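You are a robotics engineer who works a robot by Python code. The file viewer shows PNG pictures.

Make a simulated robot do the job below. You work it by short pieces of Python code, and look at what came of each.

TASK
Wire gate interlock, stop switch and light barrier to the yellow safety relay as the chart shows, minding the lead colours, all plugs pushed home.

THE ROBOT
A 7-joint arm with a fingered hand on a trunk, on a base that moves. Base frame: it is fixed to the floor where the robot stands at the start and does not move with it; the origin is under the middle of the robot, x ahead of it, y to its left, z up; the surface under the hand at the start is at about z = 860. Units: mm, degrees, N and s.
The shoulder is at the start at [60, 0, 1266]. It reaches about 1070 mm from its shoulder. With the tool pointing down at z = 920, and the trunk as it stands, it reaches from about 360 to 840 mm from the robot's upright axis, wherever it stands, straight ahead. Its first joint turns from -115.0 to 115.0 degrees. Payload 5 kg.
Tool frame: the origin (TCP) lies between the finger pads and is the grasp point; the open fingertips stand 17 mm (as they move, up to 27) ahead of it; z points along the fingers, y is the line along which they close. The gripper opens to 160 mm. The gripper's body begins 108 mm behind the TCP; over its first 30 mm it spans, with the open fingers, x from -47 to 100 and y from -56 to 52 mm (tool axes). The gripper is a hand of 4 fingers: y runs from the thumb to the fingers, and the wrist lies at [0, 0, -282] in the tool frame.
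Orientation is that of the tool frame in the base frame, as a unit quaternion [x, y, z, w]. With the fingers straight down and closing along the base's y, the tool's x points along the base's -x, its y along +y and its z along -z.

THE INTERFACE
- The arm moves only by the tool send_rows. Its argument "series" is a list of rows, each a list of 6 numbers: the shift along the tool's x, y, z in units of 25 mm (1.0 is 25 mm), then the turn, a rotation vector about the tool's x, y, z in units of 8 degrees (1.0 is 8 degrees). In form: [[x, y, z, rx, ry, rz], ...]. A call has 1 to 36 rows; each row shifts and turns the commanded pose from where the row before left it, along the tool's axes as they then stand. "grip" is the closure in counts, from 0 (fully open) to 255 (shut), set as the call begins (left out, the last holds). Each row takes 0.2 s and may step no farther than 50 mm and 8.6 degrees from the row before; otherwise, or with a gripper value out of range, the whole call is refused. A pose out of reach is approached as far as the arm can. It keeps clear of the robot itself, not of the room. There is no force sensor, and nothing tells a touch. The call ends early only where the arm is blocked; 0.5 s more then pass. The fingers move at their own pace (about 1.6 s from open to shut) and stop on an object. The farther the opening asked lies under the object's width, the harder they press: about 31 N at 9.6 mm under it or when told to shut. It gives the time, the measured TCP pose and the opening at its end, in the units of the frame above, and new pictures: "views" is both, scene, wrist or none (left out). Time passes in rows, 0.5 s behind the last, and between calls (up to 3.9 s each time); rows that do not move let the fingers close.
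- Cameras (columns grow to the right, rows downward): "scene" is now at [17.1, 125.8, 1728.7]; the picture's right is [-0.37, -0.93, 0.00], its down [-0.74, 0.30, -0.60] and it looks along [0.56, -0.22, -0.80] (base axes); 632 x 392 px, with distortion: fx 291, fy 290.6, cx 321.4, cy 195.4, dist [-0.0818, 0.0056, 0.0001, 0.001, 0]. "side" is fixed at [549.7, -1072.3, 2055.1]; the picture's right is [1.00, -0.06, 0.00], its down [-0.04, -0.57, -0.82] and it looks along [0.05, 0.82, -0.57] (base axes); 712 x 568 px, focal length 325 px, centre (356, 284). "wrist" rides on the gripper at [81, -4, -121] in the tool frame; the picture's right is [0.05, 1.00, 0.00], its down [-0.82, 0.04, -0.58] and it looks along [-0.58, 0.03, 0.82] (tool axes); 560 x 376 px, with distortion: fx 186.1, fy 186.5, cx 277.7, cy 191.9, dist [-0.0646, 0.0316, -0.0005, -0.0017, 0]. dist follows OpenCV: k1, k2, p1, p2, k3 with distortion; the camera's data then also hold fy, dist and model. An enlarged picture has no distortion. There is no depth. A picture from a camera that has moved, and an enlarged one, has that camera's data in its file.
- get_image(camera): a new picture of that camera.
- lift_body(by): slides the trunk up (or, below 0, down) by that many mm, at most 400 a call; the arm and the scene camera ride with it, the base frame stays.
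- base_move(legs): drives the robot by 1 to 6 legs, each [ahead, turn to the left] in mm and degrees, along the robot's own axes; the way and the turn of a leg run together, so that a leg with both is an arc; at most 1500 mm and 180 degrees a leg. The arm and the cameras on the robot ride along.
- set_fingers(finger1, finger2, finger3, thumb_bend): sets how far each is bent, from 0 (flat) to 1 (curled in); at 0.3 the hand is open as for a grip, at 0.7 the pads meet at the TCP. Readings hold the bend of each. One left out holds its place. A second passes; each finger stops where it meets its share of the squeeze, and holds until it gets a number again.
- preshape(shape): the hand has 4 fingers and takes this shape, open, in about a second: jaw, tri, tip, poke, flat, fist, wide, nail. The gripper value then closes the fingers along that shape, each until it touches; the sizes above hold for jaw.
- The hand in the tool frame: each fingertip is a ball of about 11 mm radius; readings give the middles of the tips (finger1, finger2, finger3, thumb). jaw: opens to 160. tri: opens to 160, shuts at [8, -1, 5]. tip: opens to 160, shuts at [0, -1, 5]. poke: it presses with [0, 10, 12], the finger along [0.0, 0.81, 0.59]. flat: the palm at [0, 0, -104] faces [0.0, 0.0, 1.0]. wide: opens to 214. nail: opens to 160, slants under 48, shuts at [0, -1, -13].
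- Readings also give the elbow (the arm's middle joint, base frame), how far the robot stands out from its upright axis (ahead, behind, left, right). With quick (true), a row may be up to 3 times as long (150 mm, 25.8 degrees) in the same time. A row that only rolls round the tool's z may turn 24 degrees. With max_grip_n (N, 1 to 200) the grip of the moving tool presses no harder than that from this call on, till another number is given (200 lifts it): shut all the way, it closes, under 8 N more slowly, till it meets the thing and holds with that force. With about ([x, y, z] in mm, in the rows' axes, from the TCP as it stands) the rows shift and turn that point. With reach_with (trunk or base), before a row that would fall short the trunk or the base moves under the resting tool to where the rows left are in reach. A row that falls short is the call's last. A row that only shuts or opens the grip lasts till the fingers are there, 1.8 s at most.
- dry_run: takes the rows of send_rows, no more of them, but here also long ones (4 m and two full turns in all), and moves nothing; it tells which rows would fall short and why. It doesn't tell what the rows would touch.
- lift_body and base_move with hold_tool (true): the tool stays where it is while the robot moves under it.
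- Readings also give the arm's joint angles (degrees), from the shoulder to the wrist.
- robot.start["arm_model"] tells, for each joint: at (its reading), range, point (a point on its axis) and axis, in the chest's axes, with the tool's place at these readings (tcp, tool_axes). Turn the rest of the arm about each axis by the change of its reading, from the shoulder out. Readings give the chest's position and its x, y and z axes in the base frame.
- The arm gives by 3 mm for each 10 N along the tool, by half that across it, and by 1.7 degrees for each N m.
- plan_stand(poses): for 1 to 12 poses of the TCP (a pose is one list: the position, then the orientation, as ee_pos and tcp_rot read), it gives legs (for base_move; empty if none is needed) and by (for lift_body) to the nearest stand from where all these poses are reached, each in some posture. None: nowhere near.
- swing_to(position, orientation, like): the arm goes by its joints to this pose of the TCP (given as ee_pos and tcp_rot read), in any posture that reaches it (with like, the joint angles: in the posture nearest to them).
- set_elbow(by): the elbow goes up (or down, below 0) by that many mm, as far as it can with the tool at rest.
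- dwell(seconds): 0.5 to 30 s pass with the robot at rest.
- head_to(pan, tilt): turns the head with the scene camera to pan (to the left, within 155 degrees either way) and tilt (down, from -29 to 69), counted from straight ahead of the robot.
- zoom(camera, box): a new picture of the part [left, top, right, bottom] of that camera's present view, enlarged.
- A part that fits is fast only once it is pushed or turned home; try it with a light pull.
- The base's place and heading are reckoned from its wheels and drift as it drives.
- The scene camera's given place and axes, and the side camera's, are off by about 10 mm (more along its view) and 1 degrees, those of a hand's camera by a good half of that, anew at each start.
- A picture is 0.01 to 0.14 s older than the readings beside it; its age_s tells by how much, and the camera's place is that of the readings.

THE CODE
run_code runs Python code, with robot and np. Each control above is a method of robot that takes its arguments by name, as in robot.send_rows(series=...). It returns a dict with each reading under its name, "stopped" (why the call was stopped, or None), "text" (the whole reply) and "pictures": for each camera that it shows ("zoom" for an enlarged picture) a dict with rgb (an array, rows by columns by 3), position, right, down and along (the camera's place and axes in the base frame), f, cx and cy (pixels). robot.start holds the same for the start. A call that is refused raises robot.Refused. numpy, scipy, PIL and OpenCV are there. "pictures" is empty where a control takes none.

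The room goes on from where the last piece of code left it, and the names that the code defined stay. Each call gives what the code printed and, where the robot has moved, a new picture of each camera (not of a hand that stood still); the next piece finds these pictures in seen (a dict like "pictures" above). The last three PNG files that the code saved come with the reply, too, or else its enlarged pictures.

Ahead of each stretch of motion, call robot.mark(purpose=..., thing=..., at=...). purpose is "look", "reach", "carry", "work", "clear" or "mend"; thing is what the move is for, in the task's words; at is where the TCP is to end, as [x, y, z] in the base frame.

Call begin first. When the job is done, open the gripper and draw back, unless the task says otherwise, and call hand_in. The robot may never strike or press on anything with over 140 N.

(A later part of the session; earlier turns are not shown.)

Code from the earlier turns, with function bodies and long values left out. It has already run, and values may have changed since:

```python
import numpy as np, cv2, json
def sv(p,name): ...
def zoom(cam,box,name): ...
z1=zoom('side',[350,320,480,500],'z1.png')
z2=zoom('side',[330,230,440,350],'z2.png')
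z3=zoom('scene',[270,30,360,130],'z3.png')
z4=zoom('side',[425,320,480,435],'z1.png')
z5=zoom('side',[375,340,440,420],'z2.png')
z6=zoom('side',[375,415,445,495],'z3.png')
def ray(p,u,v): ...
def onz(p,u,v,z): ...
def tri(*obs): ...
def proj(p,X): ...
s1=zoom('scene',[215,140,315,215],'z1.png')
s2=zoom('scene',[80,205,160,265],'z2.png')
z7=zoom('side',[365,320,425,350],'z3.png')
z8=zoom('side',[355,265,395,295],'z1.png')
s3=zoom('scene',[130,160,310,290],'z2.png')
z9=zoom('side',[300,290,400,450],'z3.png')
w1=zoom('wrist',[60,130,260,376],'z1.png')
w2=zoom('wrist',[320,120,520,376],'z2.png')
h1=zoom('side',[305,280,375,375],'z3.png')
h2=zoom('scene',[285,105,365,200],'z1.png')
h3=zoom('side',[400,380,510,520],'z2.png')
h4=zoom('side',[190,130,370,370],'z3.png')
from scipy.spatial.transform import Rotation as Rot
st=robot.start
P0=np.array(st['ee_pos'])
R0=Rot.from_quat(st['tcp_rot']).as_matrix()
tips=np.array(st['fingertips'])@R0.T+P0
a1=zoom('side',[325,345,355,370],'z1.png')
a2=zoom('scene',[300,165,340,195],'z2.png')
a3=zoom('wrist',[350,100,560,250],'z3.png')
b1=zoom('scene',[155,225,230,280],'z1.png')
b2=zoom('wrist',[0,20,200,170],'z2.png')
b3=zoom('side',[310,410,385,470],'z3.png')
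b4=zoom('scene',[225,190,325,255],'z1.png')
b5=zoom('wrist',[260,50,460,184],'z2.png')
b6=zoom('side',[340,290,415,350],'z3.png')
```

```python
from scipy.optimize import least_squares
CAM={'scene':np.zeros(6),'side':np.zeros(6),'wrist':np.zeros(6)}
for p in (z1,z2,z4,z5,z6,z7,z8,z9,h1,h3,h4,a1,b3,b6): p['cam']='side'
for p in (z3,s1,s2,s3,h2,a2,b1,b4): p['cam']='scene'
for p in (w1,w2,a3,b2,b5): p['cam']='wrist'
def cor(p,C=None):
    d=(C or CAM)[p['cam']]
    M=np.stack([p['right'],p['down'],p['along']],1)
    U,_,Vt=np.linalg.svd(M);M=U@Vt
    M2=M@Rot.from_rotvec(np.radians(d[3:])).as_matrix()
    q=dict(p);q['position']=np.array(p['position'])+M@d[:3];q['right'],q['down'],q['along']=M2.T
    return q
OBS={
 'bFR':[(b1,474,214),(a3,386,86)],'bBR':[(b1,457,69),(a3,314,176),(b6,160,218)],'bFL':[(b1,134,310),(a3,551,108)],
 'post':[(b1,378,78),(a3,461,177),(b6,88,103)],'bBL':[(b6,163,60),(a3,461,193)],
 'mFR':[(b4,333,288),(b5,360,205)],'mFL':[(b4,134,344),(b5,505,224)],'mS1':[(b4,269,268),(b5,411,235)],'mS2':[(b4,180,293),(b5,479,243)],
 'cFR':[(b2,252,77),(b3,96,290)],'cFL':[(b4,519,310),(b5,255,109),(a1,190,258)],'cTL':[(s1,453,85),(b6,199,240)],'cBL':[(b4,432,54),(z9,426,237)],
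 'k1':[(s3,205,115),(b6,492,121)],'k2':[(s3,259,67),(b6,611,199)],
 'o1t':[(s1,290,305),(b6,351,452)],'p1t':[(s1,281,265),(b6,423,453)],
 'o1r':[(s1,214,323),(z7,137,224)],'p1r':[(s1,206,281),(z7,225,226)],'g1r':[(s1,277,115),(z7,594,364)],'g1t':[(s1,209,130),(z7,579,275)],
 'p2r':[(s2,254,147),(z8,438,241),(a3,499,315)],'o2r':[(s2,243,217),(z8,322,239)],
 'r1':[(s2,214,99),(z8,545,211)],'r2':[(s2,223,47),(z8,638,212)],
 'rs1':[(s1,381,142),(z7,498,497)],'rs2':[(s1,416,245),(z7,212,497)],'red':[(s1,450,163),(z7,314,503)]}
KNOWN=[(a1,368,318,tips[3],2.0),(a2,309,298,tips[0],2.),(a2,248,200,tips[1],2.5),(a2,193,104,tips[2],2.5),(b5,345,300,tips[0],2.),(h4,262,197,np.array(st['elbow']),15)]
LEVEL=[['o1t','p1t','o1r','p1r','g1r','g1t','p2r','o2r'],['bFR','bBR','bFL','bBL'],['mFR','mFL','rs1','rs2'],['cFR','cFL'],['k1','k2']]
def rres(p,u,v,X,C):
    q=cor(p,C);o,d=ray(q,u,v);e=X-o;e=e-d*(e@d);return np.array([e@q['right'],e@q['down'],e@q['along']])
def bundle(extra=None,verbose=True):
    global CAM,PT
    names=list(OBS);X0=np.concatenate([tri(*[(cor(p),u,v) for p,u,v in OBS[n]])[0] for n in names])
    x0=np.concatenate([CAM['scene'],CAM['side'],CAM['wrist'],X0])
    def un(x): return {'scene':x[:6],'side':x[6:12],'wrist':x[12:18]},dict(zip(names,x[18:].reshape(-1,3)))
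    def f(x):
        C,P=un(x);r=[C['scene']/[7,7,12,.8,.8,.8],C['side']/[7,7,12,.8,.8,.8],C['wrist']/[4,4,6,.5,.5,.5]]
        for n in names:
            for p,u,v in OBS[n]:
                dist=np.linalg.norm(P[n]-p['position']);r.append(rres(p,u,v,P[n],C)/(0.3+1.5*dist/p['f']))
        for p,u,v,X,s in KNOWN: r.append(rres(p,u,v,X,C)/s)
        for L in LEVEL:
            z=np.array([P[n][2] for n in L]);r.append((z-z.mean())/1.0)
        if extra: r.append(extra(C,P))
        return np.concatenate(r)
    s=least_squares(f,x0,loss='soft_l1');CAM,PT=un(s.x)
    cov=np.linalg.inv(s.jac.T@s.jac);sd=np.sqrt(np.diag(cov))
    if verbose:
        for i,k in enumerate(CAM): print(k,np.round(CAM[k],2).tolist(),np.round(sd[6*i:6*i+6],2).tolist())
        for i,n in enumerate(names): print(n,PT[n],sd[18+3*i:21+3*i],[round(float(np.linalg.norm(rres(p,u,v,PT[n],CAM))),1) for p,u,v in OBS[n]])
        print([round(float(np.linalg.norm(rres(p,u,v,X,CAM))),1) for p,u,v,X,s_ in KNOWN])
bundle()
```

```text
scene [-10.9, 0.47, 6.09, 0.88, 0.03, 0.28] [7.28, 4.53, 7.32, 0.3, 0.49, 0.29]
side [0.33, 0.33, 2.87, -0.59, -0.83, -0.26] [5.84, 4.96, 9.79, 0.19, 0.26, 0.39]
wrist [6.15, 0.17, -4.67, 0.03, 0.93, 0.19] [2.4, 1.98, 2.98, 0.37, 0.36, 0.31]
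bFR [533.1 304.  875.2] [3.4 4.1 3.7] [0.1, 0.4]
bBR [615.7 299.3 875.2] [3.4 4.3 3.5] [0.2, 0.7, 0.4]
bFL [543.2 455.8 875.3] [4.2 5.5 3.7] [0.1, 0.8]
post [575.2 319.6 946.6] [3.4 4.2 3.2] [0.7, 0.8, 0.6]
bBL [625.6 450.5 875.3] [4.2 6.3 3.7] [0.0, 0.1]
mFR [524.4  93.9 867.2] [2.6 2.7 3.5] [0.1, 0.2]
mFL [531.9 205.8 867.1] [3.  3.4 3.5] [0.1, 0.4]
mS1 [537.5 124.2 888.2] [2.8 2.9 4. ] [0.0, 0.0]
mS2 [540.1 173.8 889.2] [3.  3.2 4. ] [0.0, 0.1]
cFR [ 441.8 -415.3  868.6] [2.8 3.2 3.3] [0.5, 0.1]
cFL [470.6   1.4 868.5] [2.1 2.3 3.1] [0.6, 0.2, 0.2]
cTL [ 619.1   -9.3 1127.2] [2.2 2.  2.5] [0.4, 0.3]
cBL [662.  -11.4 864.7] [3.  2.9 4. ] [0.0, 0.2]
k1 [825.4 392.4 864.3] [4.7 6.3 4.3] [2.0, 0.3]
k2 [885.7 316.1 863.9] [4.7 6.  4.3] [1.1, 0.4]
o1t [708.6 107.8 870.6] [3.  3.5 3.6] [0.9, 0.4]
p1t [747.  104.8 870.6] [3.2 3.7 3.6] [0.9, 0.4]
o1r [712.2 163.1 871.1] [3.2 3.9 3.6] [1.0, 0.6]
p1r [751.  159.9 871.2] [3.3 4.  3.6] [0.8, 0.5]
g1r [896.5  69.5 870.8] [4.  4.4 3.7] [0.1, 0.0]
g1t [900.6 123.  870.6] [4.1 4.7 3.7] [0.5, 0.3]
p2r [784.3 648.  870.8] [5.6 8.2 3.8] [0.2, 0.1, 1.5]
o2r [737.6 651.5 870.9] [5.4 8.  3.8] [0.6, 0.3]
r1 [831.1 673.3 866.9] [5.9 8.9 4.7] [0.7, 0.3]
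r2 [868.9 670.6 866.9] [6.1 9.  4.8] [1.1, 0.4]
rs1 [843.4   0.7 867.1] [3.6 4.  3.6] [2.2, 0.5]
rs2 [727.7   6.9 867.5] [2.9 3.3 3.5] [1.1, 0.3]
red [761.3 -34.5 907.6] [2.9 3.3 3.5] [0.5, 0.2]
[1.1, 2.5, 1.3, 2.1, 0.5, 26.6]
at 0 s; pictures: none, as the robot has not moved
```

```python
TZ=861.5
def S(p,u,v,z): return onz(cor(p),u,v,z)
def height(p,uv0,z0,uv1):
    X=S(p,*uv0,z0);o,d=ray(cor(p),*uv1);t=(X[:2]-o[:2])@d[:2]/(d[:2]@d[:2]);return X,o+t*d
print('red box',height(z5,(191,169),866,(189,134)),height(z5,(356,169),866,(359,134)))
print('relay',height(z5,(214,537),866,(213,496)),height(z5,(405,537),866,(411,496)))
print('grey',height(z6,(212,232),866,(212,194)),height(z6,(421,234),866,(427,195)))
print('blue',height(z6,(230,493),866,(229,456)),height(z6,(460,496),866,(465,459)))
for n,(p,u,v) in dict(red=(z5,241,95),A=(z5,257,261),B=(z5,263,321),C=(z5,269,384),D=(z5,275,451),grey=(z6,276,128),blue=(z6,300,389)).items(): print(n,S(p,u,v,907))
print('red top',[S(z5,u,v,907) for u,v in[(187,65),(352,65),(359,134),(189,134)]])
print('relay top',[S(z5,u,v,907) for u,v in[(198,226),(376,227),(411,496),(213,496)]])
print('grey top',[S(z6,u,v,907) for u,v in[(206,68),(411,70),(427,195),(212,194)]])
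print('blue top',[S(z6,u,v,907) for u,v in[(224,326),(465,459),(229,456)]])
print('collar',S(z6,369,130,910),S(z6,328,130,910),S(z6,412,130,910),height(z6,(369,133),907,(372,103)))
print('keyblock',height(z5,(304,118),907,(303,90)),height(z5,(348,118),907,(351,90)),height(z5,(328,104),907,(328,50)))
print('sensor',height(z6,(392,427),907,(397,374)),height(z6,(456,428),907,(462,374)))
print('g2',S(z6,513,144,871),S(z6,529,247,871),S(z6,502,180,871),S(z6,534,180,871))
print('table back edge',[S(z6,u,v,TZ) for u,v in[(543,0),(594,240),(655,540)]],[S(z7,u,v,TZ) for u,v in[(600,0),(660,250)]],S(z2,437,60,TZ))
print('board foot',[S(z6,u,v,TZ) for u,v in[(551,0),(603,240),(665,540)]],[S(z7,u,v,TZ) for u,v in[(609,0),(670,250)]])
print('board',height(h3,(356,478),TZ,(486,161)))
print('card top right',height(z9,(393,540),TZ,(387,391)))
print('motor top',tri((cor(b4),175,96),(cor(b6),163,277)))
print('cup',S(z8,187,363,TZ),S(z8,114,363,TZ),height(z8,(187,363),TZ,(188,218)))
print('sign',tri((cor(z3),202,131),(cor(z2),617,352)))
g_a=zoom('side',[420,432,448,456],'z1.png')
g_b=zoom('side',[402,328,428,348],'z2.png')
g_c=zoom('scene',[238,152,278,177],'z3.png')
for p in (g_a,g_b):p['cam']='side'
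g_c['cam']='scene'
```

```text
red box (array([726.3, -59. , 866. ]), array([723.5, -58.5, 899.5])) (array([834.8, -64.8, 866. ]), array([833.8, -64.5, 899.7]))
relay (array([ 707.5, -324.4,  866. ]), array([ 705. , -323.9,  904.8])) (array([ 815.1, -330. ,  866. ]), array([ 814.6, -329.8,  905.1]))
grey (array([ 699.2, -453.7,  866. ]), array([ 697.2, -453.3,  902.5])) (array([ 807.2, -460.3,  866. ]), array([ 806.2, -459.9,  903.5]))
blue (array([ 691. , -578.5,  866. ]), array([ 688.5, -577.8,  902.5])) (array([ 799.8, -585.3,  866. ]), array([ 798. , -584.5,  902. ]))
red [760.5 -33.7 907. ]
A [ 751.9 -167.6  907. ]
B [ 749.2 -211.4  907. ]
C [ 746.3 -255.   907. ]
D [ 743.2 -299.   907. ]
grey [ 734.5 -422.4  907. ]
blue [ 725.7 -551.9  907. ]
red top [array([728.2,  -5.4, 907. ]), array([838. , -11.3, 907. ]), array([832. , -70.9, 907. ]), array([722.4, -65.1, 907. ])]
relay top [array([ 719.2, -139.2,  907. ]), array([ 829.1, -145.7,  907. ]), array([ 814.2, -331. ,  907. ]), array([ 704.7, -325.3,  907. ])]
grey top [array([ 702.6, -387.3,  907. ]), array([ 811.2, -394.1,  907. ]), array([ 805.5, -461.8,  907. ]), array([ 696.6, -455.7,  907. ])]
blue top [array([ 693.7, -521. ,  907. ]), array([ 796.9, -586.6,  907. ]), array([ 687.9, -579.7,  907. ])]
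collar [ 782.  -427.7  910. ] [ 760.8 -426.6  910. ] [ 804.2 -428.9  910. ] (array([ 782.3, -427.6,  907. ]), array([ 781.3, -427.3,  934.6]))
keyblock (array([798.7, -55.6, 907. ]), array([796.2, -55. , 932.9])) (array([827.3, -57.1, 907. ]), array([827. , -57. , 933.3])) (array([816.3, -44.5, 907. ]), array([812.4, -43.5, 956.6]))
sensor (array([ 765.9, -571. ,  907. ]), array([ 763.4, -569.9,  956.2])) (array([ 795.7, -572.9,  907. ]), array([ 792.9, -571.6,  956.5]))
g2 [ 865.1 -417.5  871. ] [ 860.1 -472.4  871. ] [ 854.6 -436.7  871. ] [ 871.4 -437.6  871. ]
table back edge [array([ 904.9, -329. ,  861.5]), array([ 897.1, -465.7,  861.5]), array([ 887.8, -607. ,  861.5])] [array([948.9, 314.6, 861.5]), array([941.7, 145.3, 861.5])] [1005.8 1120.3  861.5]
board foot [array([ 909.4, -329.2,  861.5]), array([ 901.8, -466. ,  861.5]), array([ 892.5, -607.2,  861.5])] [array([953.2, 314.3, 861.5]), array([946.1, 145.1, 861.5])]
board (array([ 891.4, -627.3,  861.5]), array([ 892.6, -628.3, 1312.1]))
card top right (array([ 592.8, -424.8,  861.5]), array([ 586.4, -424.4, 1121.6]))
motor top (array([610.1, 143.9, 968.5]), [0.1, 0.1])
cup [678.5 582.6 861.5] [649.9 584.2 861.5] (array([678.5, 582.6, 861.5]), array([678.2, 582.6, 930.3]))
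sign (array([ 924.7,  -97.3, 1246.6]), [0.6, 0.6])
{'position': array([  549.7, -1072.3,  2055.1]), 'right': array([ 1. , -0.1,  0. ]), 'down': array([-0. , -0.6, -0.8]), 'along': array([ 0.1,  0.8, -0.6]), 'f': 5196.0, 'cx': -892.0, 'cy': -2276.0, 'age_s': 0.025} (568, 712, 3)
{'position': array([  549.7, -1072.3,  2055.1]), 'right': array([ 1. , -0.1,  0. ]), 'down': array([-0. , -0.6, -0.8]), 'along': array([ 0.1,  0.8, -0.6]), 'f': 5196.0, 'cx': -588.0, 'cy': -580.0, 'age_s': 0.025} (568, 712, 3)
{'position': array([  17.1,  125.8, 1728.7]), 'right': array([-0.4, -0.9,  0. ]), 'down': array([-0.7,  0.3, -0.6]), 'along': array([ 0.6, -0.2, -0.8]), 'f': 3771.0, 'cx': 1143.9, 'cy': 598.7, 'age_s': 0.037} (389, 632, 3)
at 0 s; pictures: z1.png, z2.png, z3.png
```

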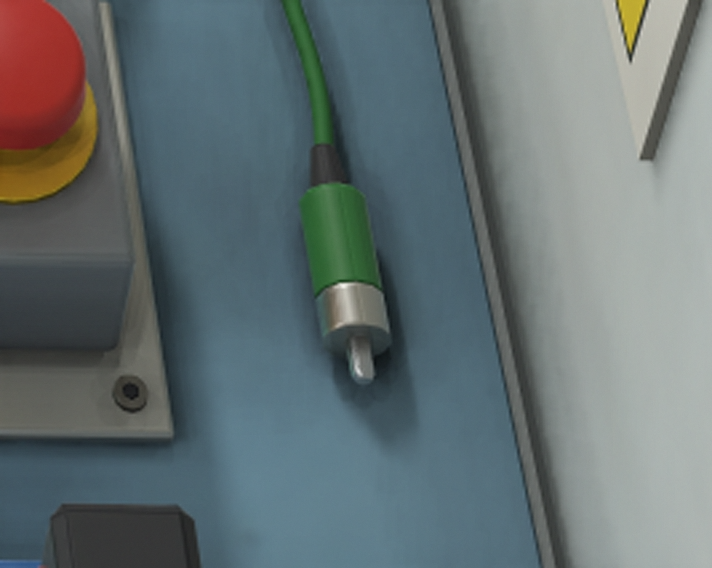

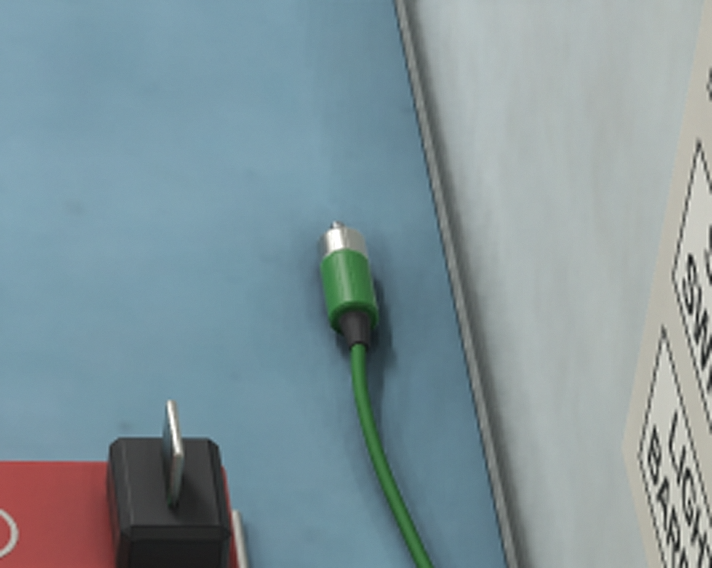

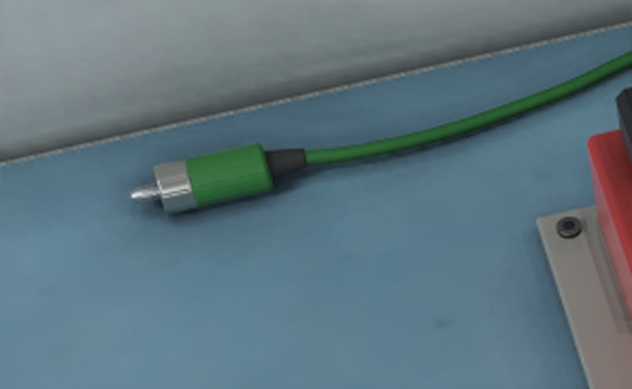

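```python
def onplane(p,u,v,X0,n):
    o,d=ray(cor(p),u,v);return o+d*((X0-o)@n)/(d@n)
def totool(X,P=P0,R=R0): return (np.asarray(X)-P)@R
ex=np.array([1.,0,0])
for n,(p,u,v,x) in dict(dist=(a2,344,245,43),mid=(a2,413,105,43),base=(h2,372,203,38),tip=(a2,309,298,30),nailtip=(a2,275,346,30),nailback=(a2,255,292,30),distw=(a3,172,146,43),midw=(a3,228,230,43),tdist=(w1,251,86,14),tmid=(w1,230,145,15),tbase=(w1,270,320,12)).items():
    print(n,totool(onplane(p,u,v,P0+R0@[x,0,0],ex)))
for n,(u,v) in dict(camL=(187,207),camR=(229,215),camT=(207,189),camB=(211,239),palmL=(273,205),palmR=(428,205),blk=(453,200),blkT=(453,178),blkB=(453,226),neckL=(300,160),neckR=(398,160),wl=(285,85),wr=(425,30)).items():
    print(n,totool(onplane(h1,u,v,P0,np.array([0,1.,0]))))
am=st['arm_model'];Q0=np.array(am['at']);AX=np.array(am['axis']);AX/=np.linalg.norm(AX,axis=1)[:,None];PTS=np.array(am['point']);RNG=np.array(am['range'])
def fk(q,full=False):
    R=np.eye(3);t=np.zeros(3);pts=[]
    for i in range(7):
        pts.append(R@PTS[i]+t)
        Ri=Rot.from_rotvec(AX[i]*np.radians(q[i]-Q0[i])).as_matrix()
        t=t+R@(PTS[i]-Ri@PTS[i]);R=R@Ri
    P=R@np.array(am['tcp'])+t;RR=R@np.array(am['tool_axes']).T
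    return (P,RR,np.array(pts)) if full else (P,RR)
print(fk(np.zeros(7),True))
print(fk([0,30,0,90,0,60,0],True))
```

```text
dist [ 43.   85.  -23.7]
mid [ 43.   70.2 -60.2]
base [  38.    38.4 -111.6]
tip [30.  87.8  7.1]
nailtip [30.  95.9 19.8]
nailback [ 30.  100.1  -0.6]
distw [ 43.   82.2 -23.7]
midw [ 43.   70.1 -60. ]
tdist [ 14.  -84.1 -23.2]
tmid [ 15.  -70.  -58.7]
tbase [  12.   -34.5 -104. ]
camL [ 102.7    0.  -144.7]
camR [  77.     0.  -136.8]
camT [  89.1    0.  -158.9]
camB [  89.8    0.  -117.2]
palmL [  48.8    0.  -143.8]
palmR [ -48.8    0.  -139.2]
blk [ -64.7   -0.  -142.6]
blkT [ -64.7   -0.  -160.8]
blkB [ -64.6    0.  -120.8]
neckL [  30.1    0.  -179.6]
neckR [ -30.6   -0.  -176.9]
wl [  36.2    0.  -238.3]
wr [ -48.6    0.  -275.7]
(array([  59.9,    0. , 1061.7]), array([[ 0., -1., -0.],
       [ 1.,  0., -0.],
       [ 0., -0.,  1.]]), array([[ 59.9,   0. , -99.9],
       [ 59.9,   0. ,   0.1],
       [ 60. ,  -0.1, 116.2],
       [ 99.5,  -0.1, 386.9],
       [ 59.9,  -0.1, 512.7],
       [ 60. ,  -0.1, 779.9],
       [ 59.9,  -0. , 849.9]]))
(array([ 694.8,   61. , -118. ]), array([[ 0.4,  0.9,  0.2],
       [ 0.9, -0.4,  0.2],
       [ 0.3,  0.1, -1. ]]), array([[ 59.9,   0. , -99.9],
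       [ 59.9,   0. ,   0.1],
       [118. ,  -0.1, 100.6],
       [287.6,  -0.1, 315.3],
       [416.3,  -0.1, 286.7],
       [647.8,  -0.1, 153.1],
       [659.5,  15.1,  85.7]]))
at 0 s; pictures: none, as the robot has not moved
```

```python
def U(v): v=np.array(v,float);return v/np.linalg.norm(v)
DOWN=np.array([0,0,-1.])
BY=-3.4
def hd(az): a=np.radians(az+BY);return np.array([np.cos(a),np.sin(a),0])   # azimuth in bench frame
def Rpick(a,th,c):
    t=np.radians(th);z=np.cos(t)*a+np.sin(t)*DOWN;x=c*(np.sin(t)*a-np.cos(t)*DOWN);return np.stack([x,np.cross(z,x),z],1)
def Rins(L,th,c):
    t=np.radians(th);z=np.cos(t)*DOWN-np.sin(t)*L;x=c*(np.sin(t)*DOWN+np.cos(t)*L);return np.stack([x,np.cross(z,x),z],1)
def ik(P,R,q0,chest,Rc=np.eye(3),w=0.02,up=0.0):
    Pl=Rc.T@(P-chest);Rl=Rc.T@R
    def f(q):
        p,r,pts=fk(q,True)
        return np.concatenate([(p-Pl),Rot.from_matrix(r.T@Rl).as_rotvec()*300,w*(q-q0)*[1,1,1,1,.5,.5,.3],[up*(450-pts[3][2])]])
    s=least_squares(f,np.clip(q0,RNG[:,0]+.1,RNG[:,1]-.1),bounds=(RNG[:,0],RNG[:,1]))
    p,r,pts=fk(s.x,True);return s.x,np.linalg.norm(s.fun[:6]),pts@Rc.T+chest
def segd(a,b,c,d,n=25):
    A=a+np.linspace(0,1,n)[:,None]*(b-a);t=np.clip((A-c)@(d-c)/((d-c)@(d-c)),0,1);return np.linalg.norm(A-(c+t[:,None]*(d-c)),axis=1).min()
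CT0=np.array([619,-9,1127.]);CT1=np.array([590,-425,1127.])
th=55
KEY=dict(p1=([749,135,873],Rpick(hd(-90),th,-1)),B=([749,-211,928],Rins(hd(-90),th,-1)),C=([746,-255,928],Rins(hd(-90),th,-1)),
 o1=([710,138,873],Rpick(hd(-90),th,-1)),p2=([790,340,873],Rpick(hd(90),th,-1)),blue=([726,-552,927],Rins(hd(-170),th,-1)),
 grey=([735,-422,927],Rins(hd(-140),th,-1)),red=([761,-34,925],Rins(hd(130),th,-1)),g1c1=([898,97,873],Rpick(hd(90),th,1)),g1c2=([898,97,873],Rpick(hd(90),th,-1)),
 drag=([800,500,1150],Rpick(hd(90),th,1)),Ap=([752,-167,928],Rins(hd(90),th,1)),g2=([860,100,873],Rpick(hd(-90),th,-1)))
for ch in ([200,0,1266],[250,0,1266],[250,-100,1266],[250,0,1366]):
    print(ch)
    for n,(P,R) in KEY.items():
        q0=Q0.copy();q0[2]=0;q0[0]=-np.degrees(np.arctan2(P[1]-ch[1],P[0]-ch[0]))
        az=np.degrees(np.arctan2(R[1,0],R[0,0]));q0[6]=(50-az-q0[0]+180)%360-180
        q,e,pts=ik(np.array(P,float),R,q0,np.array(ch,float),up=0.03)
        print('  %5s'%n,np.round(q),'err %.1f'%e,'elb',np.round(pts[3]),'card %.0f'%min(segd(pts[4],pts[5],CT0,CT1),segd(pts[5],np.array(P,float),CT0,CT1)))
```

```text
[200, 0, 1266]
     p1 [-31.  60.  -0.  91. -53.  66.  43.] err 0.3 elb [ 564.  181. 1428.] card 296
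      B [ 43.  68.  -0.  74.   9.  99. -92.] err 0.5 elb [ 534. -254. 1374.] card 105
      C [ 46.  72.  -0.  65.   4. 106. -93.] err 0.6 elb [ 525. -272. 1350.] card 99
     o1 [-33.  57.  -0.  98. -52.  62.  48.] err 0.3 elb [ 550.  189. 1443.] card 282
     p2 [-19.  57.   0.  98.  64.  39. 126.] err 0.3 elb [ 588.  112. 1443.] card 222
   blue [ 68.  66.  -0.  80.  63.  62. -64.] err 0.4 elb [ 400. -341. 1390.] card 159
   grey [ 63.  66.  -0.  78.  39.  79. -74.] err 0.4 elb [ 430. -328. 1386.] card 115
    red [-23.  51.  -0. 125.  96. -63. 102.] err 0.3 elb [ 562.  126. 1476.] card 145
   g1c1 [  6.  64.   0.  79.  33.  58. -55.] err 0.4 elb [ 624.  -37. 1397.] card 205
   g1c2 [  6.  64.  -0.  79.  33.  58. 125.] err 0.4 elb [ 624.  -37. 1397.] card 206
   drag [-33.  38.   0.  82.  27.  53.  -4.] err 0.1 elb [ 488.  145. 1546.] card 436
     Ap [ -7.  56.  -0. 105. -87.  71.  49.] err 0.3 elb [ 601.   43. 1448.] card 144
     g2 [-23.  68.  -0.  71. -56.  75.  28.] err 0.5 elb [ 603.  148. 1373.] card 281
[250, 0, 1266]
     p1 [-33.  56.  -0. 100. -52.  61.  50.] err 0.3 elb [ 596.  189. 1448.] card 296
      B [ 46.  64.  -0.  83.   9.  95. -95.] err 0.4 elb [ 564. -263. 1398.] card 116
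      C [ 49.  67.  -0.  75.   4. 102. -96.] err 0.5 elb [ 555. -281. 1378.] card 111
     o1 [-36.  54.  -0. 106. -51.  58.  54.] err 0.3 elb [ 582.  199. 1461.] card 282
     p2 [-21.  54.  -0. 107.  75.  37. 116.] err 0.2 elb [ 624.  120. 1462.] card 230
   blue [ 72.  64.  -0.  84.  61.  65. -68.] err 0.4 elb [ 422. -347. 1401.] card 157
   grey [ 67.  64.  -0.  84.  37.  80. -79.] err 0.4 elb [ 454. -335. 1400.] card 114
    red [-26.  51.   0. 132.  95. -65. 110.] err 0.3 elb [ 602.  141. 1481.] card 145
   g1c1 [  6.  60.  -0.  91.  39.  53. -61.] err 0.3 elb [ 662.  -39. 1427.] card 226
   g1c2 [  6.  60.  -0.  91.  39.  53. 119.] err 0.3 elb [ 662.  -39. 1427.] card 226
   drag [-35.  33.  -0.  92.  31.  47.  -4.] err 0.1 elb [ 507.  139. 1571.] card 443
     Ap [ -8.  53.   0. 114. -89.  69.  56.] err 0.3 elb [ 641.   46. 1465.] card 152
     g2 [-25.  63.  -0.  83. -55.  69.  35.] err 0.4 elb [ 638.  154. 1406.] card 303
[250, -100, 1266]
     p1 [-42.  61.  -0.  87. -47.  72.  45.] err 0.3 elb [ 578.  137. 1418.] card 284
      B [ 39.  59.  -0.  98.  21.  84. -94.] err 0.3 elb [ 584. -319. 1434.] card 125
      C [ 42.  61.  -0.  92.  16.  88. -94.] err 0.3 elb [ 574. -340. 1421.] card 124
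     o1 [-44.  59.  -0.  93. -46.  69.  49.] err 0.3 elb [ 562.  146. 1432.] card 282
     p2 [  -4.   64.   35.   98.    7.   10. -172.] err 0.4 elb [ 671.  -54. 1404.] card 193
   blue [ 68.  57.  -0. 104.  74.  62. -82.] err 0.3 elb [ 437. -421. 1446.] card 168
   grey [ 62.  57.  -0. 103.  49.  71. -87.] err 0.3 elb [ 471. -406. 1444.] card 127
    red [-93.  81. -57. 123.  21.  22. 172.] err 0.8 elb [ 322.  287. 1304.] card 144
   g1c1 [ -4.  60.   0.  91.  47.  48. -56.] err 0.3 elb [ 663.  -78. 1428.] card 227
   g1c2 [ -4.  60.   0.  91.  47.  48. 124.] err 0.3 elb [ 663.  -78. 1428.] card 227
   drag [-42.  41.   0.  77.  24.  48.   9.] err 0.2 elb [ 521.   92. 1531.] card 418
     Ap [-20.  55.   0. 109. -79.  73.  53.] err 0.3 elb [ 629.   14. 1457.] card 147
     g2 [-33.  68.  -0.  70. -52.  79.  32.] err 0.5 elb [ 624.  104. 1371.] card 267
[250, 0, 1366]
     p1 [-34.  69.  -0.  92. -53.  56.  55.] err 0.4 elb [ 624.  208. 1465.] card 296
      B [ 46.  77.  -0.  74.  11.  92. -96.] err 0.6 elb [ 578. -278. 1414.] card 121
      C [ 49.  80.  -0.  65.   5.  98. -96.] err 0.7 elb [ 565. -293. 1392.] card 115
     o1 [-36.  68.  -0.  98. -52.  53.  61.] err 0.4 elb [ 611.  220. 1476.] card 282
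     p2 [-21.  68.  -0.  99.  85.  37. 105.] err 0.3 elb [ 658.  133. 1477.] card 238
   blue [ 72.  77.  -0.  75.  63.  64. -72.] err 0.5 elb [ 429. -367. 1416.] card 160
   grey [ 67.  77.  -0.  75.  39.  77. -81.] err 0.5 elb [ 462. -354. 1415.] card 118
    red [-26.  67.  -0. 122.  92. -67. 119.] err 0.4 elb [ 644.  162. 1481.] card 144
   g1c1 [  6.  73.   0.  83.  44.  50. -65.] err 0.4 elb [ 688.  -42. 1444.] card 238
   g1c2 [  6.  73.   0.  83.  44.  50. 115.] err 0.4 elb [ 688.  -42. 1444.] card 238
   drag [-35.  41.   0.  94.  44.  39. -15.] err 0.1 elb [ 542.  163. 1633.] card 459
     Ap [ -8.  68.  -0. 105. -92.  66.  64.] err 0.4 elb [ 679.   51. 1476.] card 158
     g2 [-25.  76.  -0.  74. -55.  65.  40.] err 0.5 elb [ 658.  163. 1424.] card 315
at 0 s; pictures: none, as the robot has not moved
```

```python
from scipy.spatial.transform import Slerp
from scipy.ndimage import gaussian_filter1d
class St: pass
G=St();G.P=P0.copy();G.R=R0.copy();G.last=st
def meas(r=None):
    r=r or G.last;return np.array(r['ee_pos'],float),Rot.from_quat(r['tcp_rot']).as_matrix()
def ang(Ra,Rb): return np.degrees(Rot.from_matrix(Ra.T@Rb).magnitude())
def plan(wps,v=45,w=8.3,blend=0.6,start=None,ease=1.5):
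    """waypoints (P,R) -> list of poses, corners blended, eased at both ends"""
    W=[start or (G.P,G.R)]+[(np.array(p,float),r) for p,r in wps]
    Ps=[];Qs=[]
    for (p0,r0),(p1,r1) in zip(W[:-1],W[1:]):
        n=max(2,int(np.ceil(20*max(np.linalg.norm(p1-p0)/v,ang(r0,r1)/w))))
        t=np.arange(n)/n;Ps.append(p0+t[:,None]*(p1-p0));Qs.append(Slerp([0,1],Rot.from_matrix([r0,r1]))(t).as_quat())
    Ps=np.vstack(Ps+[W[-1][0][None]]);Qs=np.vstack(Qs+[Rot.from_matrix(W[-1][1]).as_quat()[None]])
    for i in range(1,len(Qs)):
        if Qs[i]@Qs[i-1]<0:Qs[i]*=-1
    X=np.hstack([Ps,Qs]);s=20*blend
    if s>0:
        m=int(4*s)+1;X=np.vstack([np.repeat(X[:1],m,0),X,np.repeat(X[-1:],m,0)]);X=gaussian_filter1d(X,s,axis=0,mode='nearest')
    RR=Rot.from_quat(X[:,3:]);d=np.maximum(np.linalg.norm(np.diff(X[:,:3],axis=0),axis=1)/v,np.degrees((RR[:-1].inv()*RR[1:]).magnitude())/w)
    c=np.concatenate([[0],np.cumsum(d)]);L=c[-1]
    e=min(ease,np.sqrt(L*ease)) if ease>0 else 0;n=max(1,int(np.ceil(L+e-1e-6)));t=np.linspace(0,n,n*50+1)
    vv=np.minimum(1,np.minimum(t,n-t)/e) if e>0 else np.ones_like(t);ss=np.concatenate([[0],np.cumsum((vv[1:]+vv[:-1])/2)]);ss=ss/ss[-1]*L
    out=[]
    for k in range(1,n+1):
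        x=np.array([np.interp(ss[50*k],c+np.arange(len(c))*1e-12,X[:,j]) for j in range(7)]);out.append((x[:3],Rot.from_quat(x[3:]).as_matrix()))
    out[-1]=W[-1];return out
def torows(poses,start=None):
    p,r=start or (G.P,G.R);rows=[]
    for P,R in poses:
        rows.append([float(a) for a in np.concatenate([r.T@(P-p)/25,np.degrees(Rot.from_matrix(r.T@R).as_rotvec())/8])]);p,r=P,R
    return rows
def show(r):
    P,R=meas(r);print('t',r['time_s'],'stopped',r['stopped'],'P',P,'err',P-G.P,'rot err',np.round(np.degrees(Rot.from_matrix(R@G.R.T).as_rotvec()),2).tolist(),'w',r['gripper_width'],'bend',r['bend'],'\n tips',r['fingertips'],'q',r['joint angles'],'elb',r['elbow'],'chest',r['chest position'])
def run(poses,**kw):
    for i in range(0,len(poses),36):
        ch=poses[i:i+36];r=robot.send_rows(series=torows(ch),**kw);G.last=r;G.P,G.R=ch[-1][0].copy(),ch[-1][1].copy()
        if r['stopped']: print(r['text']);break
    show(r);return r
def dry(poses):
    r=robot.dry_run(series=torows(poses[:36]));print(len(poses),r['text'])
def Rz(d): return Rot.from_euler('z',d,degrees=True).as_matrix()
def trace(poses,q=None,chest=None,every=3):
    q=np.array(G.last['joint angles']) if q is None else q;chest=np.array(G.last['chest position']) if chest is None else np.array(chest,float)
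    for i,(P,R) in enumerate(poses):
        q,e,pts=ik(P,R,q,chest,w=0.05)
        if i%every==0 or i==len(poses)-1: print(i,np.round(P),np.round(q),'e%.1f'%e,'elb',np.round(pts[3]),'card %.0f'%min(segd(pts[4],pts[5],CT0,CT1),segd(pts[5],P,CT0,CT1)))
    return q
Rg1=Rpick(hd(90),58,-1)
p1_=plan([([525,-125,1185],Rz(-10)@R0),([540,-40,1200],Rz(-100)@R0),([555,40,1195],Rz(-185)@R0),([570,110,1170],Rg1)])
dry(p1_);trace(p1_)
```

```text
36 every row is in reach
fingertips at the last pose, as now bent (base frame): [[478.0, 93.0, 1148.0], [480.0, 119.0, 1164.0], [481.0, 144.0, 1180.0], [661.0, 106.0, 1167.0]]
0 [ 528. -135. 1121.] [  -4.   19.  -23.  111.   -6.   60. -128.] e0.0 elb [ 224.   -5. 1619.] card 83
3 [ 527. -112. 1187.] [  -6.   13.  -22.  108.  -13.   70. -104.] e0.0 elb [ 186.   -1. 1634.] card 104
6 [ 531.  -89. 1191.] [ -8.  13. -21. 108. -14.  71. -77.] e0.0 elb [ 183.    3. 1635.] card 104
9 [ 535.  -66. 1195.] [-10.  13. -20. 108. -15.  71. -50.] e0.0 elb [ 181.    8. 1635.] card 105
12 [ 539.  -43. 1199.] [-12.  13. -19. 107. -15.  72. -22.] e0.0 elb [ 180.   12. 1636.] card 106
15 [ 544.  -20. 1199.] [-14.  13. -18. 107. -15.  72.   5.] e0.0 elb [ 182.   17. 1635.] card 103
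18 [ 548.    3. 1197.] [-16.  13. -17. 106. -15.  72.  32.] e0.0 elb [ 185.   23. 1633.] card 101
21 [ 552.   26. 1196.] [-17.  14. -16. 105. -15.  72.  59.] e0.0 elb [ 189.   28. 1632.] card 102
24 [ 557.   47. 1192.] [-18.  17. -16. 103. -13.  75.  81.] e0.0 elb [ 203.   33. 1626.] card 106
27 [ 560.   66. 1186.] [-15.  20. -18. 100.  -4.  80.  94.] e0.0 elb [ 225.   33. 1617.] card 112
30 [ 564.   84. 1179.] [-13.  22. -19. 101.   6.  81. 109.] e0.0 elb [ 235.   29. 1612.] card 120
33 [ 568.  102. 1173.] [-12.  21. -19. 105.  18.  77. 125.] e0.0 elb [ 233.   24. 1613.] card 130
35 [ 570.  110. 1170.] [-12.  21. -20. 108.  24.  74. 131.] e0.0 elb [ 230.   23. 1615.] card 133
at 0 s; pictures: scene, wrist, side
```

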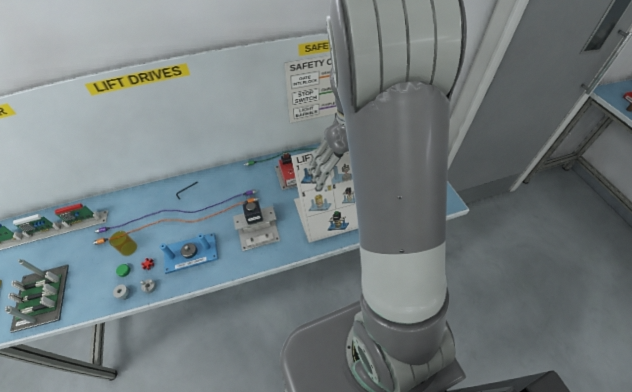

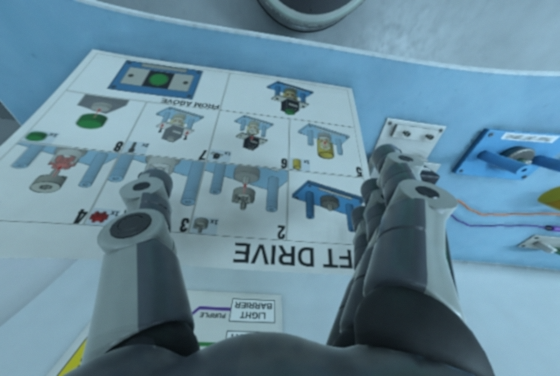

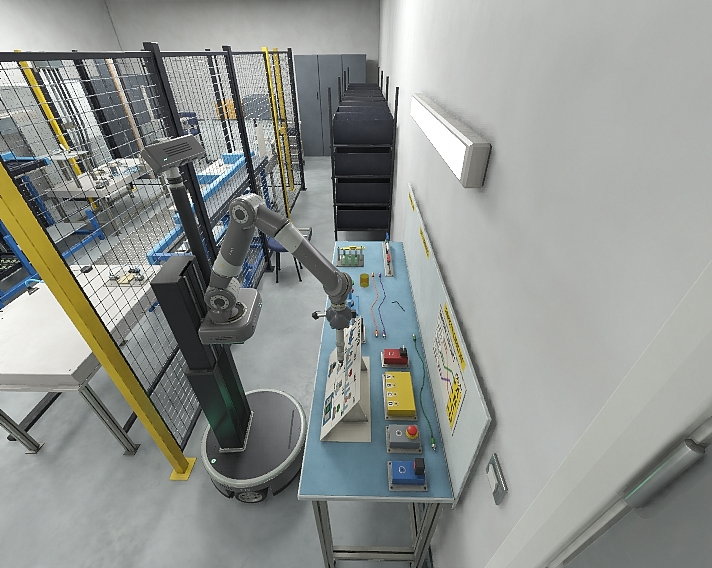

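```python
robot.mark(purpose='reach',thing='green lead, plug by the back board',at=[860,97,875])
r=robot.preshape(shape='tip');print(r['bend'],r['fingertips'],r['gripper_width'])
r=run(p1_,grip=88)
def Z(cam,box,name=None):
    r=robot.zoom(camera=cam,box=[float(b) for b in box]);p=r['pictures']['zoom'];p['cam']=cam;p['tcp']=meas()
    if name: sv(p,name)
    return p
c1=Z('scene',[150,60,330,190],'z1.png')
c2=Z('side',[290,250,400,350],'z2.png')
```

```text
[0.03, 0.3, 0.03, 0.25] [[30.5, 122.4, -13.0], [0.8, 89.4, 7.0], [-29.9, 122.2, -14.2], [0.5, -92.8, 3.1]] 159.7
t 8.5 stopped None P [ 570.8  108.7 1171.1] err [ 0.8 -1.3  1.1] rot err [0.11, 0.15, -0.35] w 103.8 bend [0.01, 0.44, 0.02, 0.44] 
 tips [[30.6, 124.9, -14.9], [0.1, 62.4, 6.2], [-29.7, 123.1, -12.6], [-0.2, -64.5, 3.7]] q [-41.8, 31.3, -58.7, 107.9, 33.5, 91.0, 115.0] elb [246.2, 123.8, 1585.0] chest [-0.3, 0.1, 1265.6]
at 8 s; pictures: scene, wrist, side, z1.png, z2.png
```

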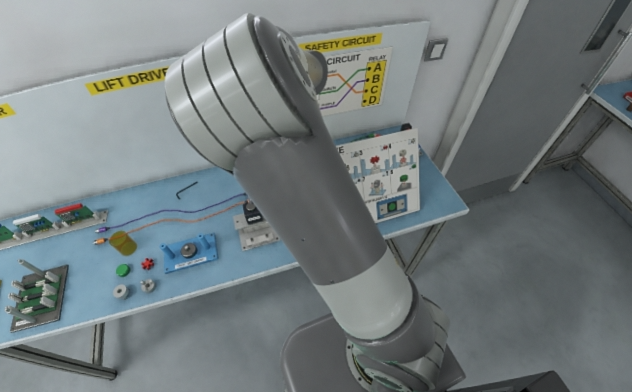

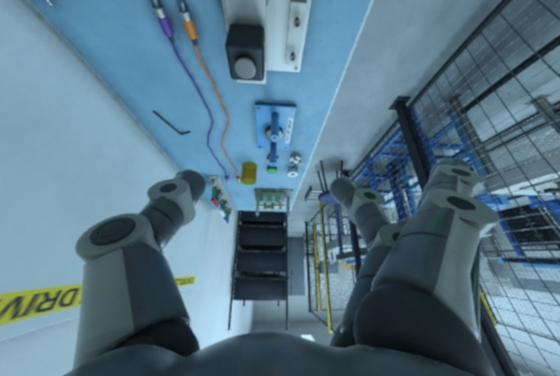

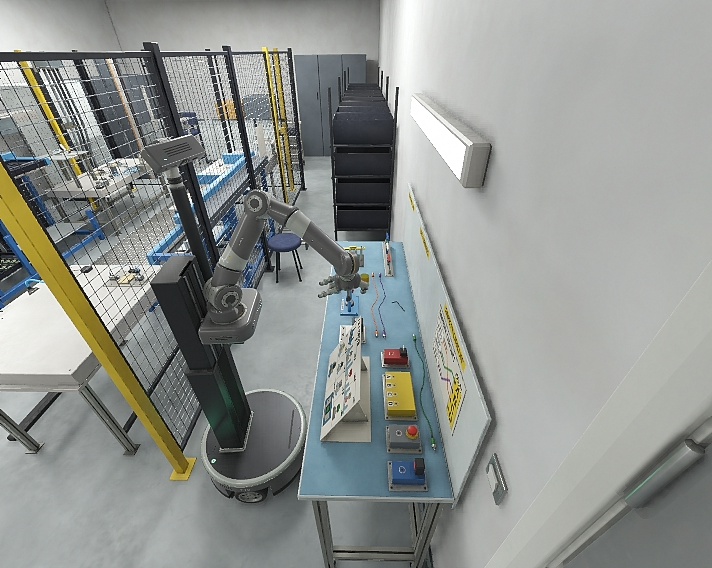

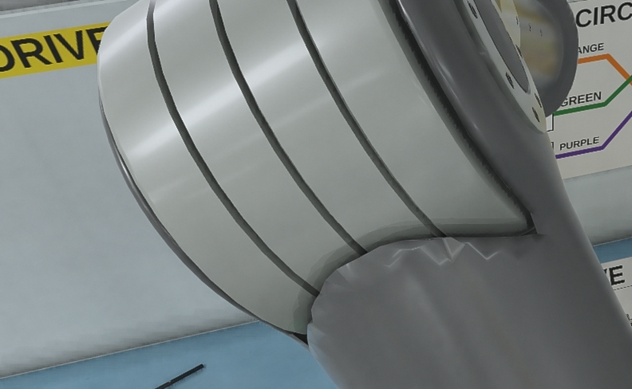

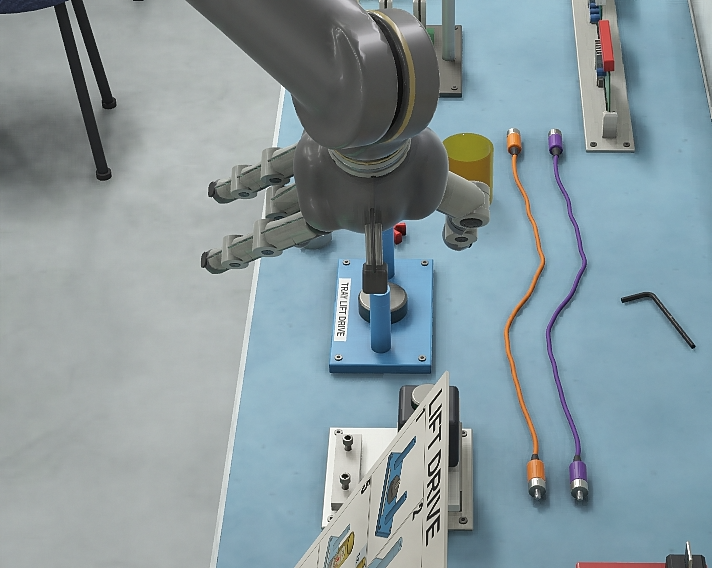

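```python
c3=Z('scene',[300,35,410,125],'z1.png')
c4=Z('wrist',[50,150,260,376],'z2.png')
c5=Z('wrist',[310,140,530,376],'z3.png')
```

```text
at 8 s; pictures: z1.png, z2.png, z3.png
```

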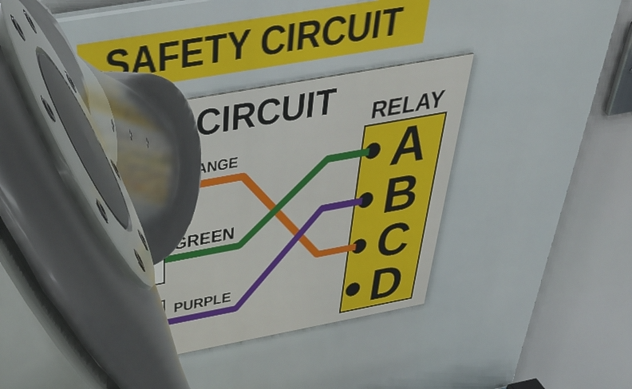

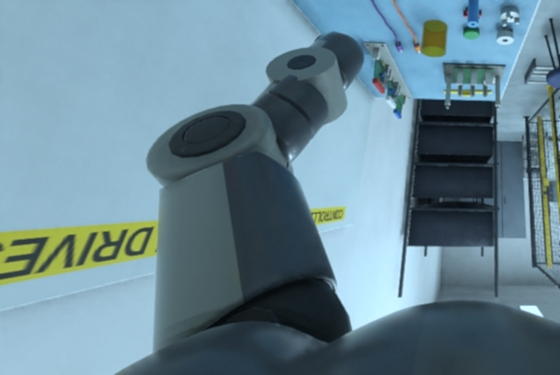

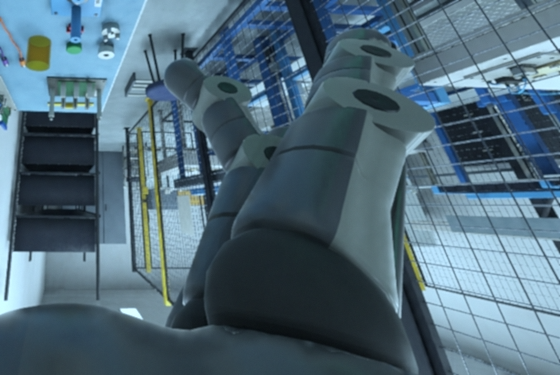

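```python
def toolpl(p,u,v,x):
    P,R=p['tcp'];return (onplane(p,u,v,P+R@[x,0,0],R[:,0])-P)@R
for n,(p,u,v,x) in dict(tdist=(c4,301,62,14),tmid=(c4,207,133,16),tmid_out=(c4,146,160,14),tdist_out=(c4,266,70,12),ttip=(c4,338,56,0),f2dist=(c5,227,88,13),f2mid=(c5,270,153,14),f2tip=(c5,185,78,0),f1mid=(c5,376,100,44),f1dist=(c5,376,50,43)).items(): print(n,toolpl(p,u,v,x))
P,R=meas();print(proj(cor(c4),P+R@np.array(G.last['fingertips'][3])),proj(cor(c5),P+R@np.array(G.last['fingertips'][1])))
for n,(u,v) in dict(tmid=(474,222),tdist=(459,239)).items(): print(n,toolpl(c2,u,v,15))
for n,(u,v) in dict(mid=(273,250),dist=(242,264)).items(): print(n,toolpl(c2,u,v,43))
print({k:np.round(v,3) for k,v in c4.items() if k in('position','right','down','along')}, (c4['position']-P)@R, (cor(c4)['position']-P)@R)
```

```text
tdist [ 14.  -64.4 -22.5]
tmid [ 16.  -71.7 -62.7]
tmid_out [ 14.  -82.5 -70.8]
tdist_out [ 12.  -76.7 -26.1]
ttip [ -0.  -62.4   3.9]
f2dist [ 13.   72.8 -21.3]
f2mid [ 14.   70.4 -59.8]
f2tip [-0.  65.4  5.2]
f1mid [ 44.   80.  -68.2]
f1dist [ 43.  108.3 -37.5]
[[333.7  56.3]] [[179.1  76.6]]
tmid [ 15.  -76.  -65.9]
tdist [ 15.  -64.9 -29.5]
mid [ 43.   75.1 -76.3]
dist [ 43.  101.6 -45.1]
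{'position': array([ 566.2,  -24.7, 1229. ]), 'right': array([-1.,  0., -0.]), 'down': array([-0. ,  0.4,  0.9]), 'along': array([ 0. ,  0.9, -0.4])} [  82.3   -4.  -120. ] [  85.1    2.  -123.9]
at 8 s; pictures: none, as the robot has not moved
```

```python
d1=Z('wrist',[215,0,335,90],'z1.png')
d2=Z('wrist',[215,92,335,182],'z2.png')
d3=Z('wrist',[120,0,230,74],'z3.png')
d4=Z('side',[330,280,385,370]); d5=Z('wrist',[135,90,235,190]);
```

```text
at 8 s; pictures: z1.png, z2.png, z3.png
```

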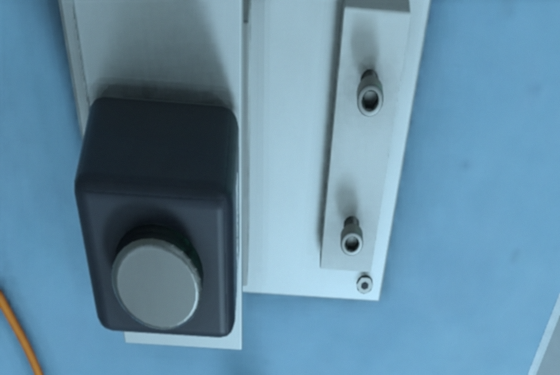

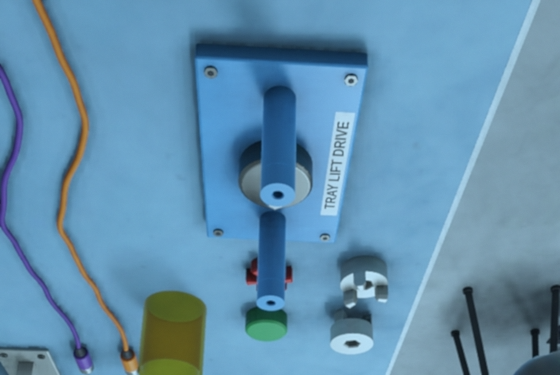

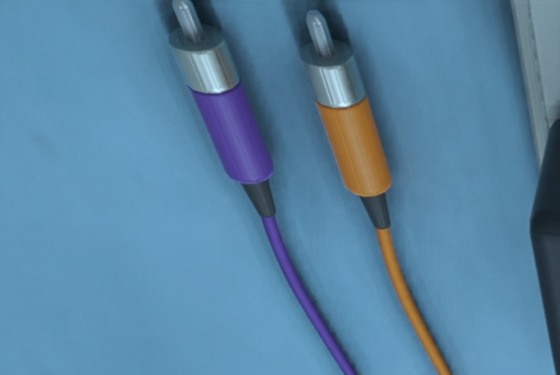

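```python
for n,o in dict(mS1=[(d1,371,100),(c2,345,480)],mS2=[(d1,352,243),(c2,348,440)],mFL=[(d1,364,285)],mFR=[(c2,330,520)],bBR=[(d2,210,72)],bFR=[(d2,351,80),(c2,339,357)],bBL=[(d2,218,233)],bFL=[(d2,325,238),(c2,346,263)],post=[(d2,278,194)],o1r=[(d3,383,228)],p1r=[(d3,269,216)],o1t=[(d3,314,11)]).items(): OBS[n]+=o
OBS['motor']=[(d1,156,284),(b4,175,96),(b6,163,277)];OBS['post2']=[(d2,271,303),(b1,107,150)]
P,R=meas();tp=np.array(G.last['fingertips'])@R.T+P
KNOWN=KNOWN[:5]+[(c4,338,56,tp[3],2.0),(c5,185,78,tp[1],2.0)]
bundle()
print('motor corners',[S(d1,u,v,960) for u,v in[(76,185),(97,330),(238,195)]],'flange',S(d1,125,343,905),S(d1,62,0,865))
```

```text
scene [-12.89, 0.03, 3.78, 0.83, 0.22, 0.27] [6.22, 3.91, 5.32, 0.24, 0.42, 0.2]
side [3.05, 0.66, 1.57, -0.59, -0.93, -0.15] [4.97, 4.7, 8.54, 0.16, 0.18, 0.33]
wrist [4.78, 1.04, -4.7, 0.35, 0.99, 0.24] [1.45, 1.35, 1.66, 0.26, 0.26, 0.19]
bFR [532.3 303.7 875.4] [1.5 2.8 3. ] [0.2, 0.7, 0.1, 1.1]
bBR [614.6 298.6 875.3] [1.7 3.  3. ] [0.1, 0.9, 0.5, 0.2]
bFL [542.2 455.3 875.5] [2.  3.9 3.1] [0.1, 0.9, 0.4, 0.6]
post [574.3 319.2 946.4] [1.7 3.  2.7] [0.4, 1.1, 0.7, 0.4]
bBL [624.3 450.  875.4] [2.2 4.7 3.2] [0.4, 0.2, 0.6]
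mFR [522.9  93.2 867.4] [1.3 1.7 3. ] [0.2, 0.5, 0.8]
mFL [531.  205.5 867.3] [1.2 2.2 3. ] [0.2, 0.6, 0.3]
mS1 [536.4 123.9 887.9] [1.1 1.8 3. ] [0.3, 0.2, 0.7, 1.5]
mS2 [539.6 173.6 888.5] [1.2 2.1 3. ] [0.4, 0.4, 0.5, 0.7]
cFR [ 440.9 -416.3  868.7] [2.3 2.7 3. ] [0.3, 0.1]
cFL [469.5   0.7 868.5] [1.  1.3 2.9] [0.5, 0.3, 0.2]
cTL [ 619.    -9.9 1127. ] [1.7 1.7 2. ] [0.5, 0.3]
cBL [661.1 -12.4 864.6] [2.4 2.2 3.8] [0.1, 0.3]
k1 [824.4 391.4 864. ] [3.  5.  3.9] [2.0, 0.3]
k2 [884.6 314.9 863.7] [3.2 4.9 3.9] [1.1, 0.4]
o1t [707.9 106.6 870.5] [1.9 2.4 3.1] [1.2, 0.2, 0.3]
p1t [746.1 103.7 870.5] [2.2 2.8 3.2] [0.9, 0.4]
o1r [711.3 162.3 870.9] [1.9 2.7 3.1] [1.0, 0.5, 0.1]
p1r [749.9 158.8 871. ] [2.2 2.8 3.1] [0.7, 0.5, 0.3]
g1r [895.5  68.2 870.6] [3.1 3.5 3.2] [0.1, 0.1]
g1t [899.6 121.7 870.5] [3.1 3.7 3.2] [0.6, 0.3]
p2r [783.2 646.9 870.6] [3.2 6.2 3.3] [0.1, 0.1, 1.6]
o2r [736.5 650.4 870.8] [3.1 6.  3.3] [0.6, 0.3]
r1 [829.9 671.9 866.9] [3.6 6.9 4.1] [0.7, 0.3]
r2 [867.7 669.1 866.9] [3.8 7.1 4.2] [1.1, 0.4]
rs1 [842.4  -0.7 867.2] [2.8 3.2 3. ] [2.3, 0.5]
rs2 [726.8   5.7 867.6] [2.1 2.5 3. ] [1.0, 0.3]
red [760.5 -35.7 907.5] [2.3 2.6 3.1] [0.5, 0.2]
motor [611.2 142.9 966.7] [2.  2.1 2.9] [1.9, 0.6, 2.2]
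post2 [581.3 434.6 947. ] [2.2 3.8 3.1] [0.0, 0.0]
[1.7, 3.1, 0.8, 1.4, 1.1, 0.9, 2.2]
motor corners [array([634.5, 114.6, 960. ]), array([639.6, 163.4, 960. ]), array([582.3, 117.4, 960. ])] flange [643.9 208.5 905. ] [649.2 105.8 865. ]
at 8 s; pictures: none, as the robot has not moved
```

```python
r=robot.base_move(legs=[[230,0]]);G.last=r;print(r['text']);G.P,G.R=meas()
```

```text
time_s: 10.5
ee_pos: [796.5, 108.6, 1170.7]
tcp_rot: [-0.658, 0.701, 0.189, 0.2]
gripper_width: 103.8
shape: tip
bend: [0.01, 0.44, 0.02, 0.44]
fingertips: [[30.6, 124.9, -14.9], [0.1, 62.4, 6.2], [-29.7, 123.1, -12.6], [-0.2, -64.5, 3.7]]
joint angles: [-41.8, 31.3, -58.7, 107.9, 33.4, 91.0, 114.9]
elbow: [472.3, 118.6, 1585.4]
trunk travel left (down, up): [-875.0, 115.0]
robot x, y, heading: [226.3, 0.5, 0.1]
stands out: [665.0, 302.0, 345.0, 345.0]
chest position: [226.4, -0.1, 1265.8]
chest axes: [[1.0, -0.0001, -0.0004], [0.0001, 1.0, -0.0001], [0.0004, 0.0001, 1.0]]
head pan, tilt: [-21.8, 53.2]
at 11 s; pictures: scene, wrist, side
```

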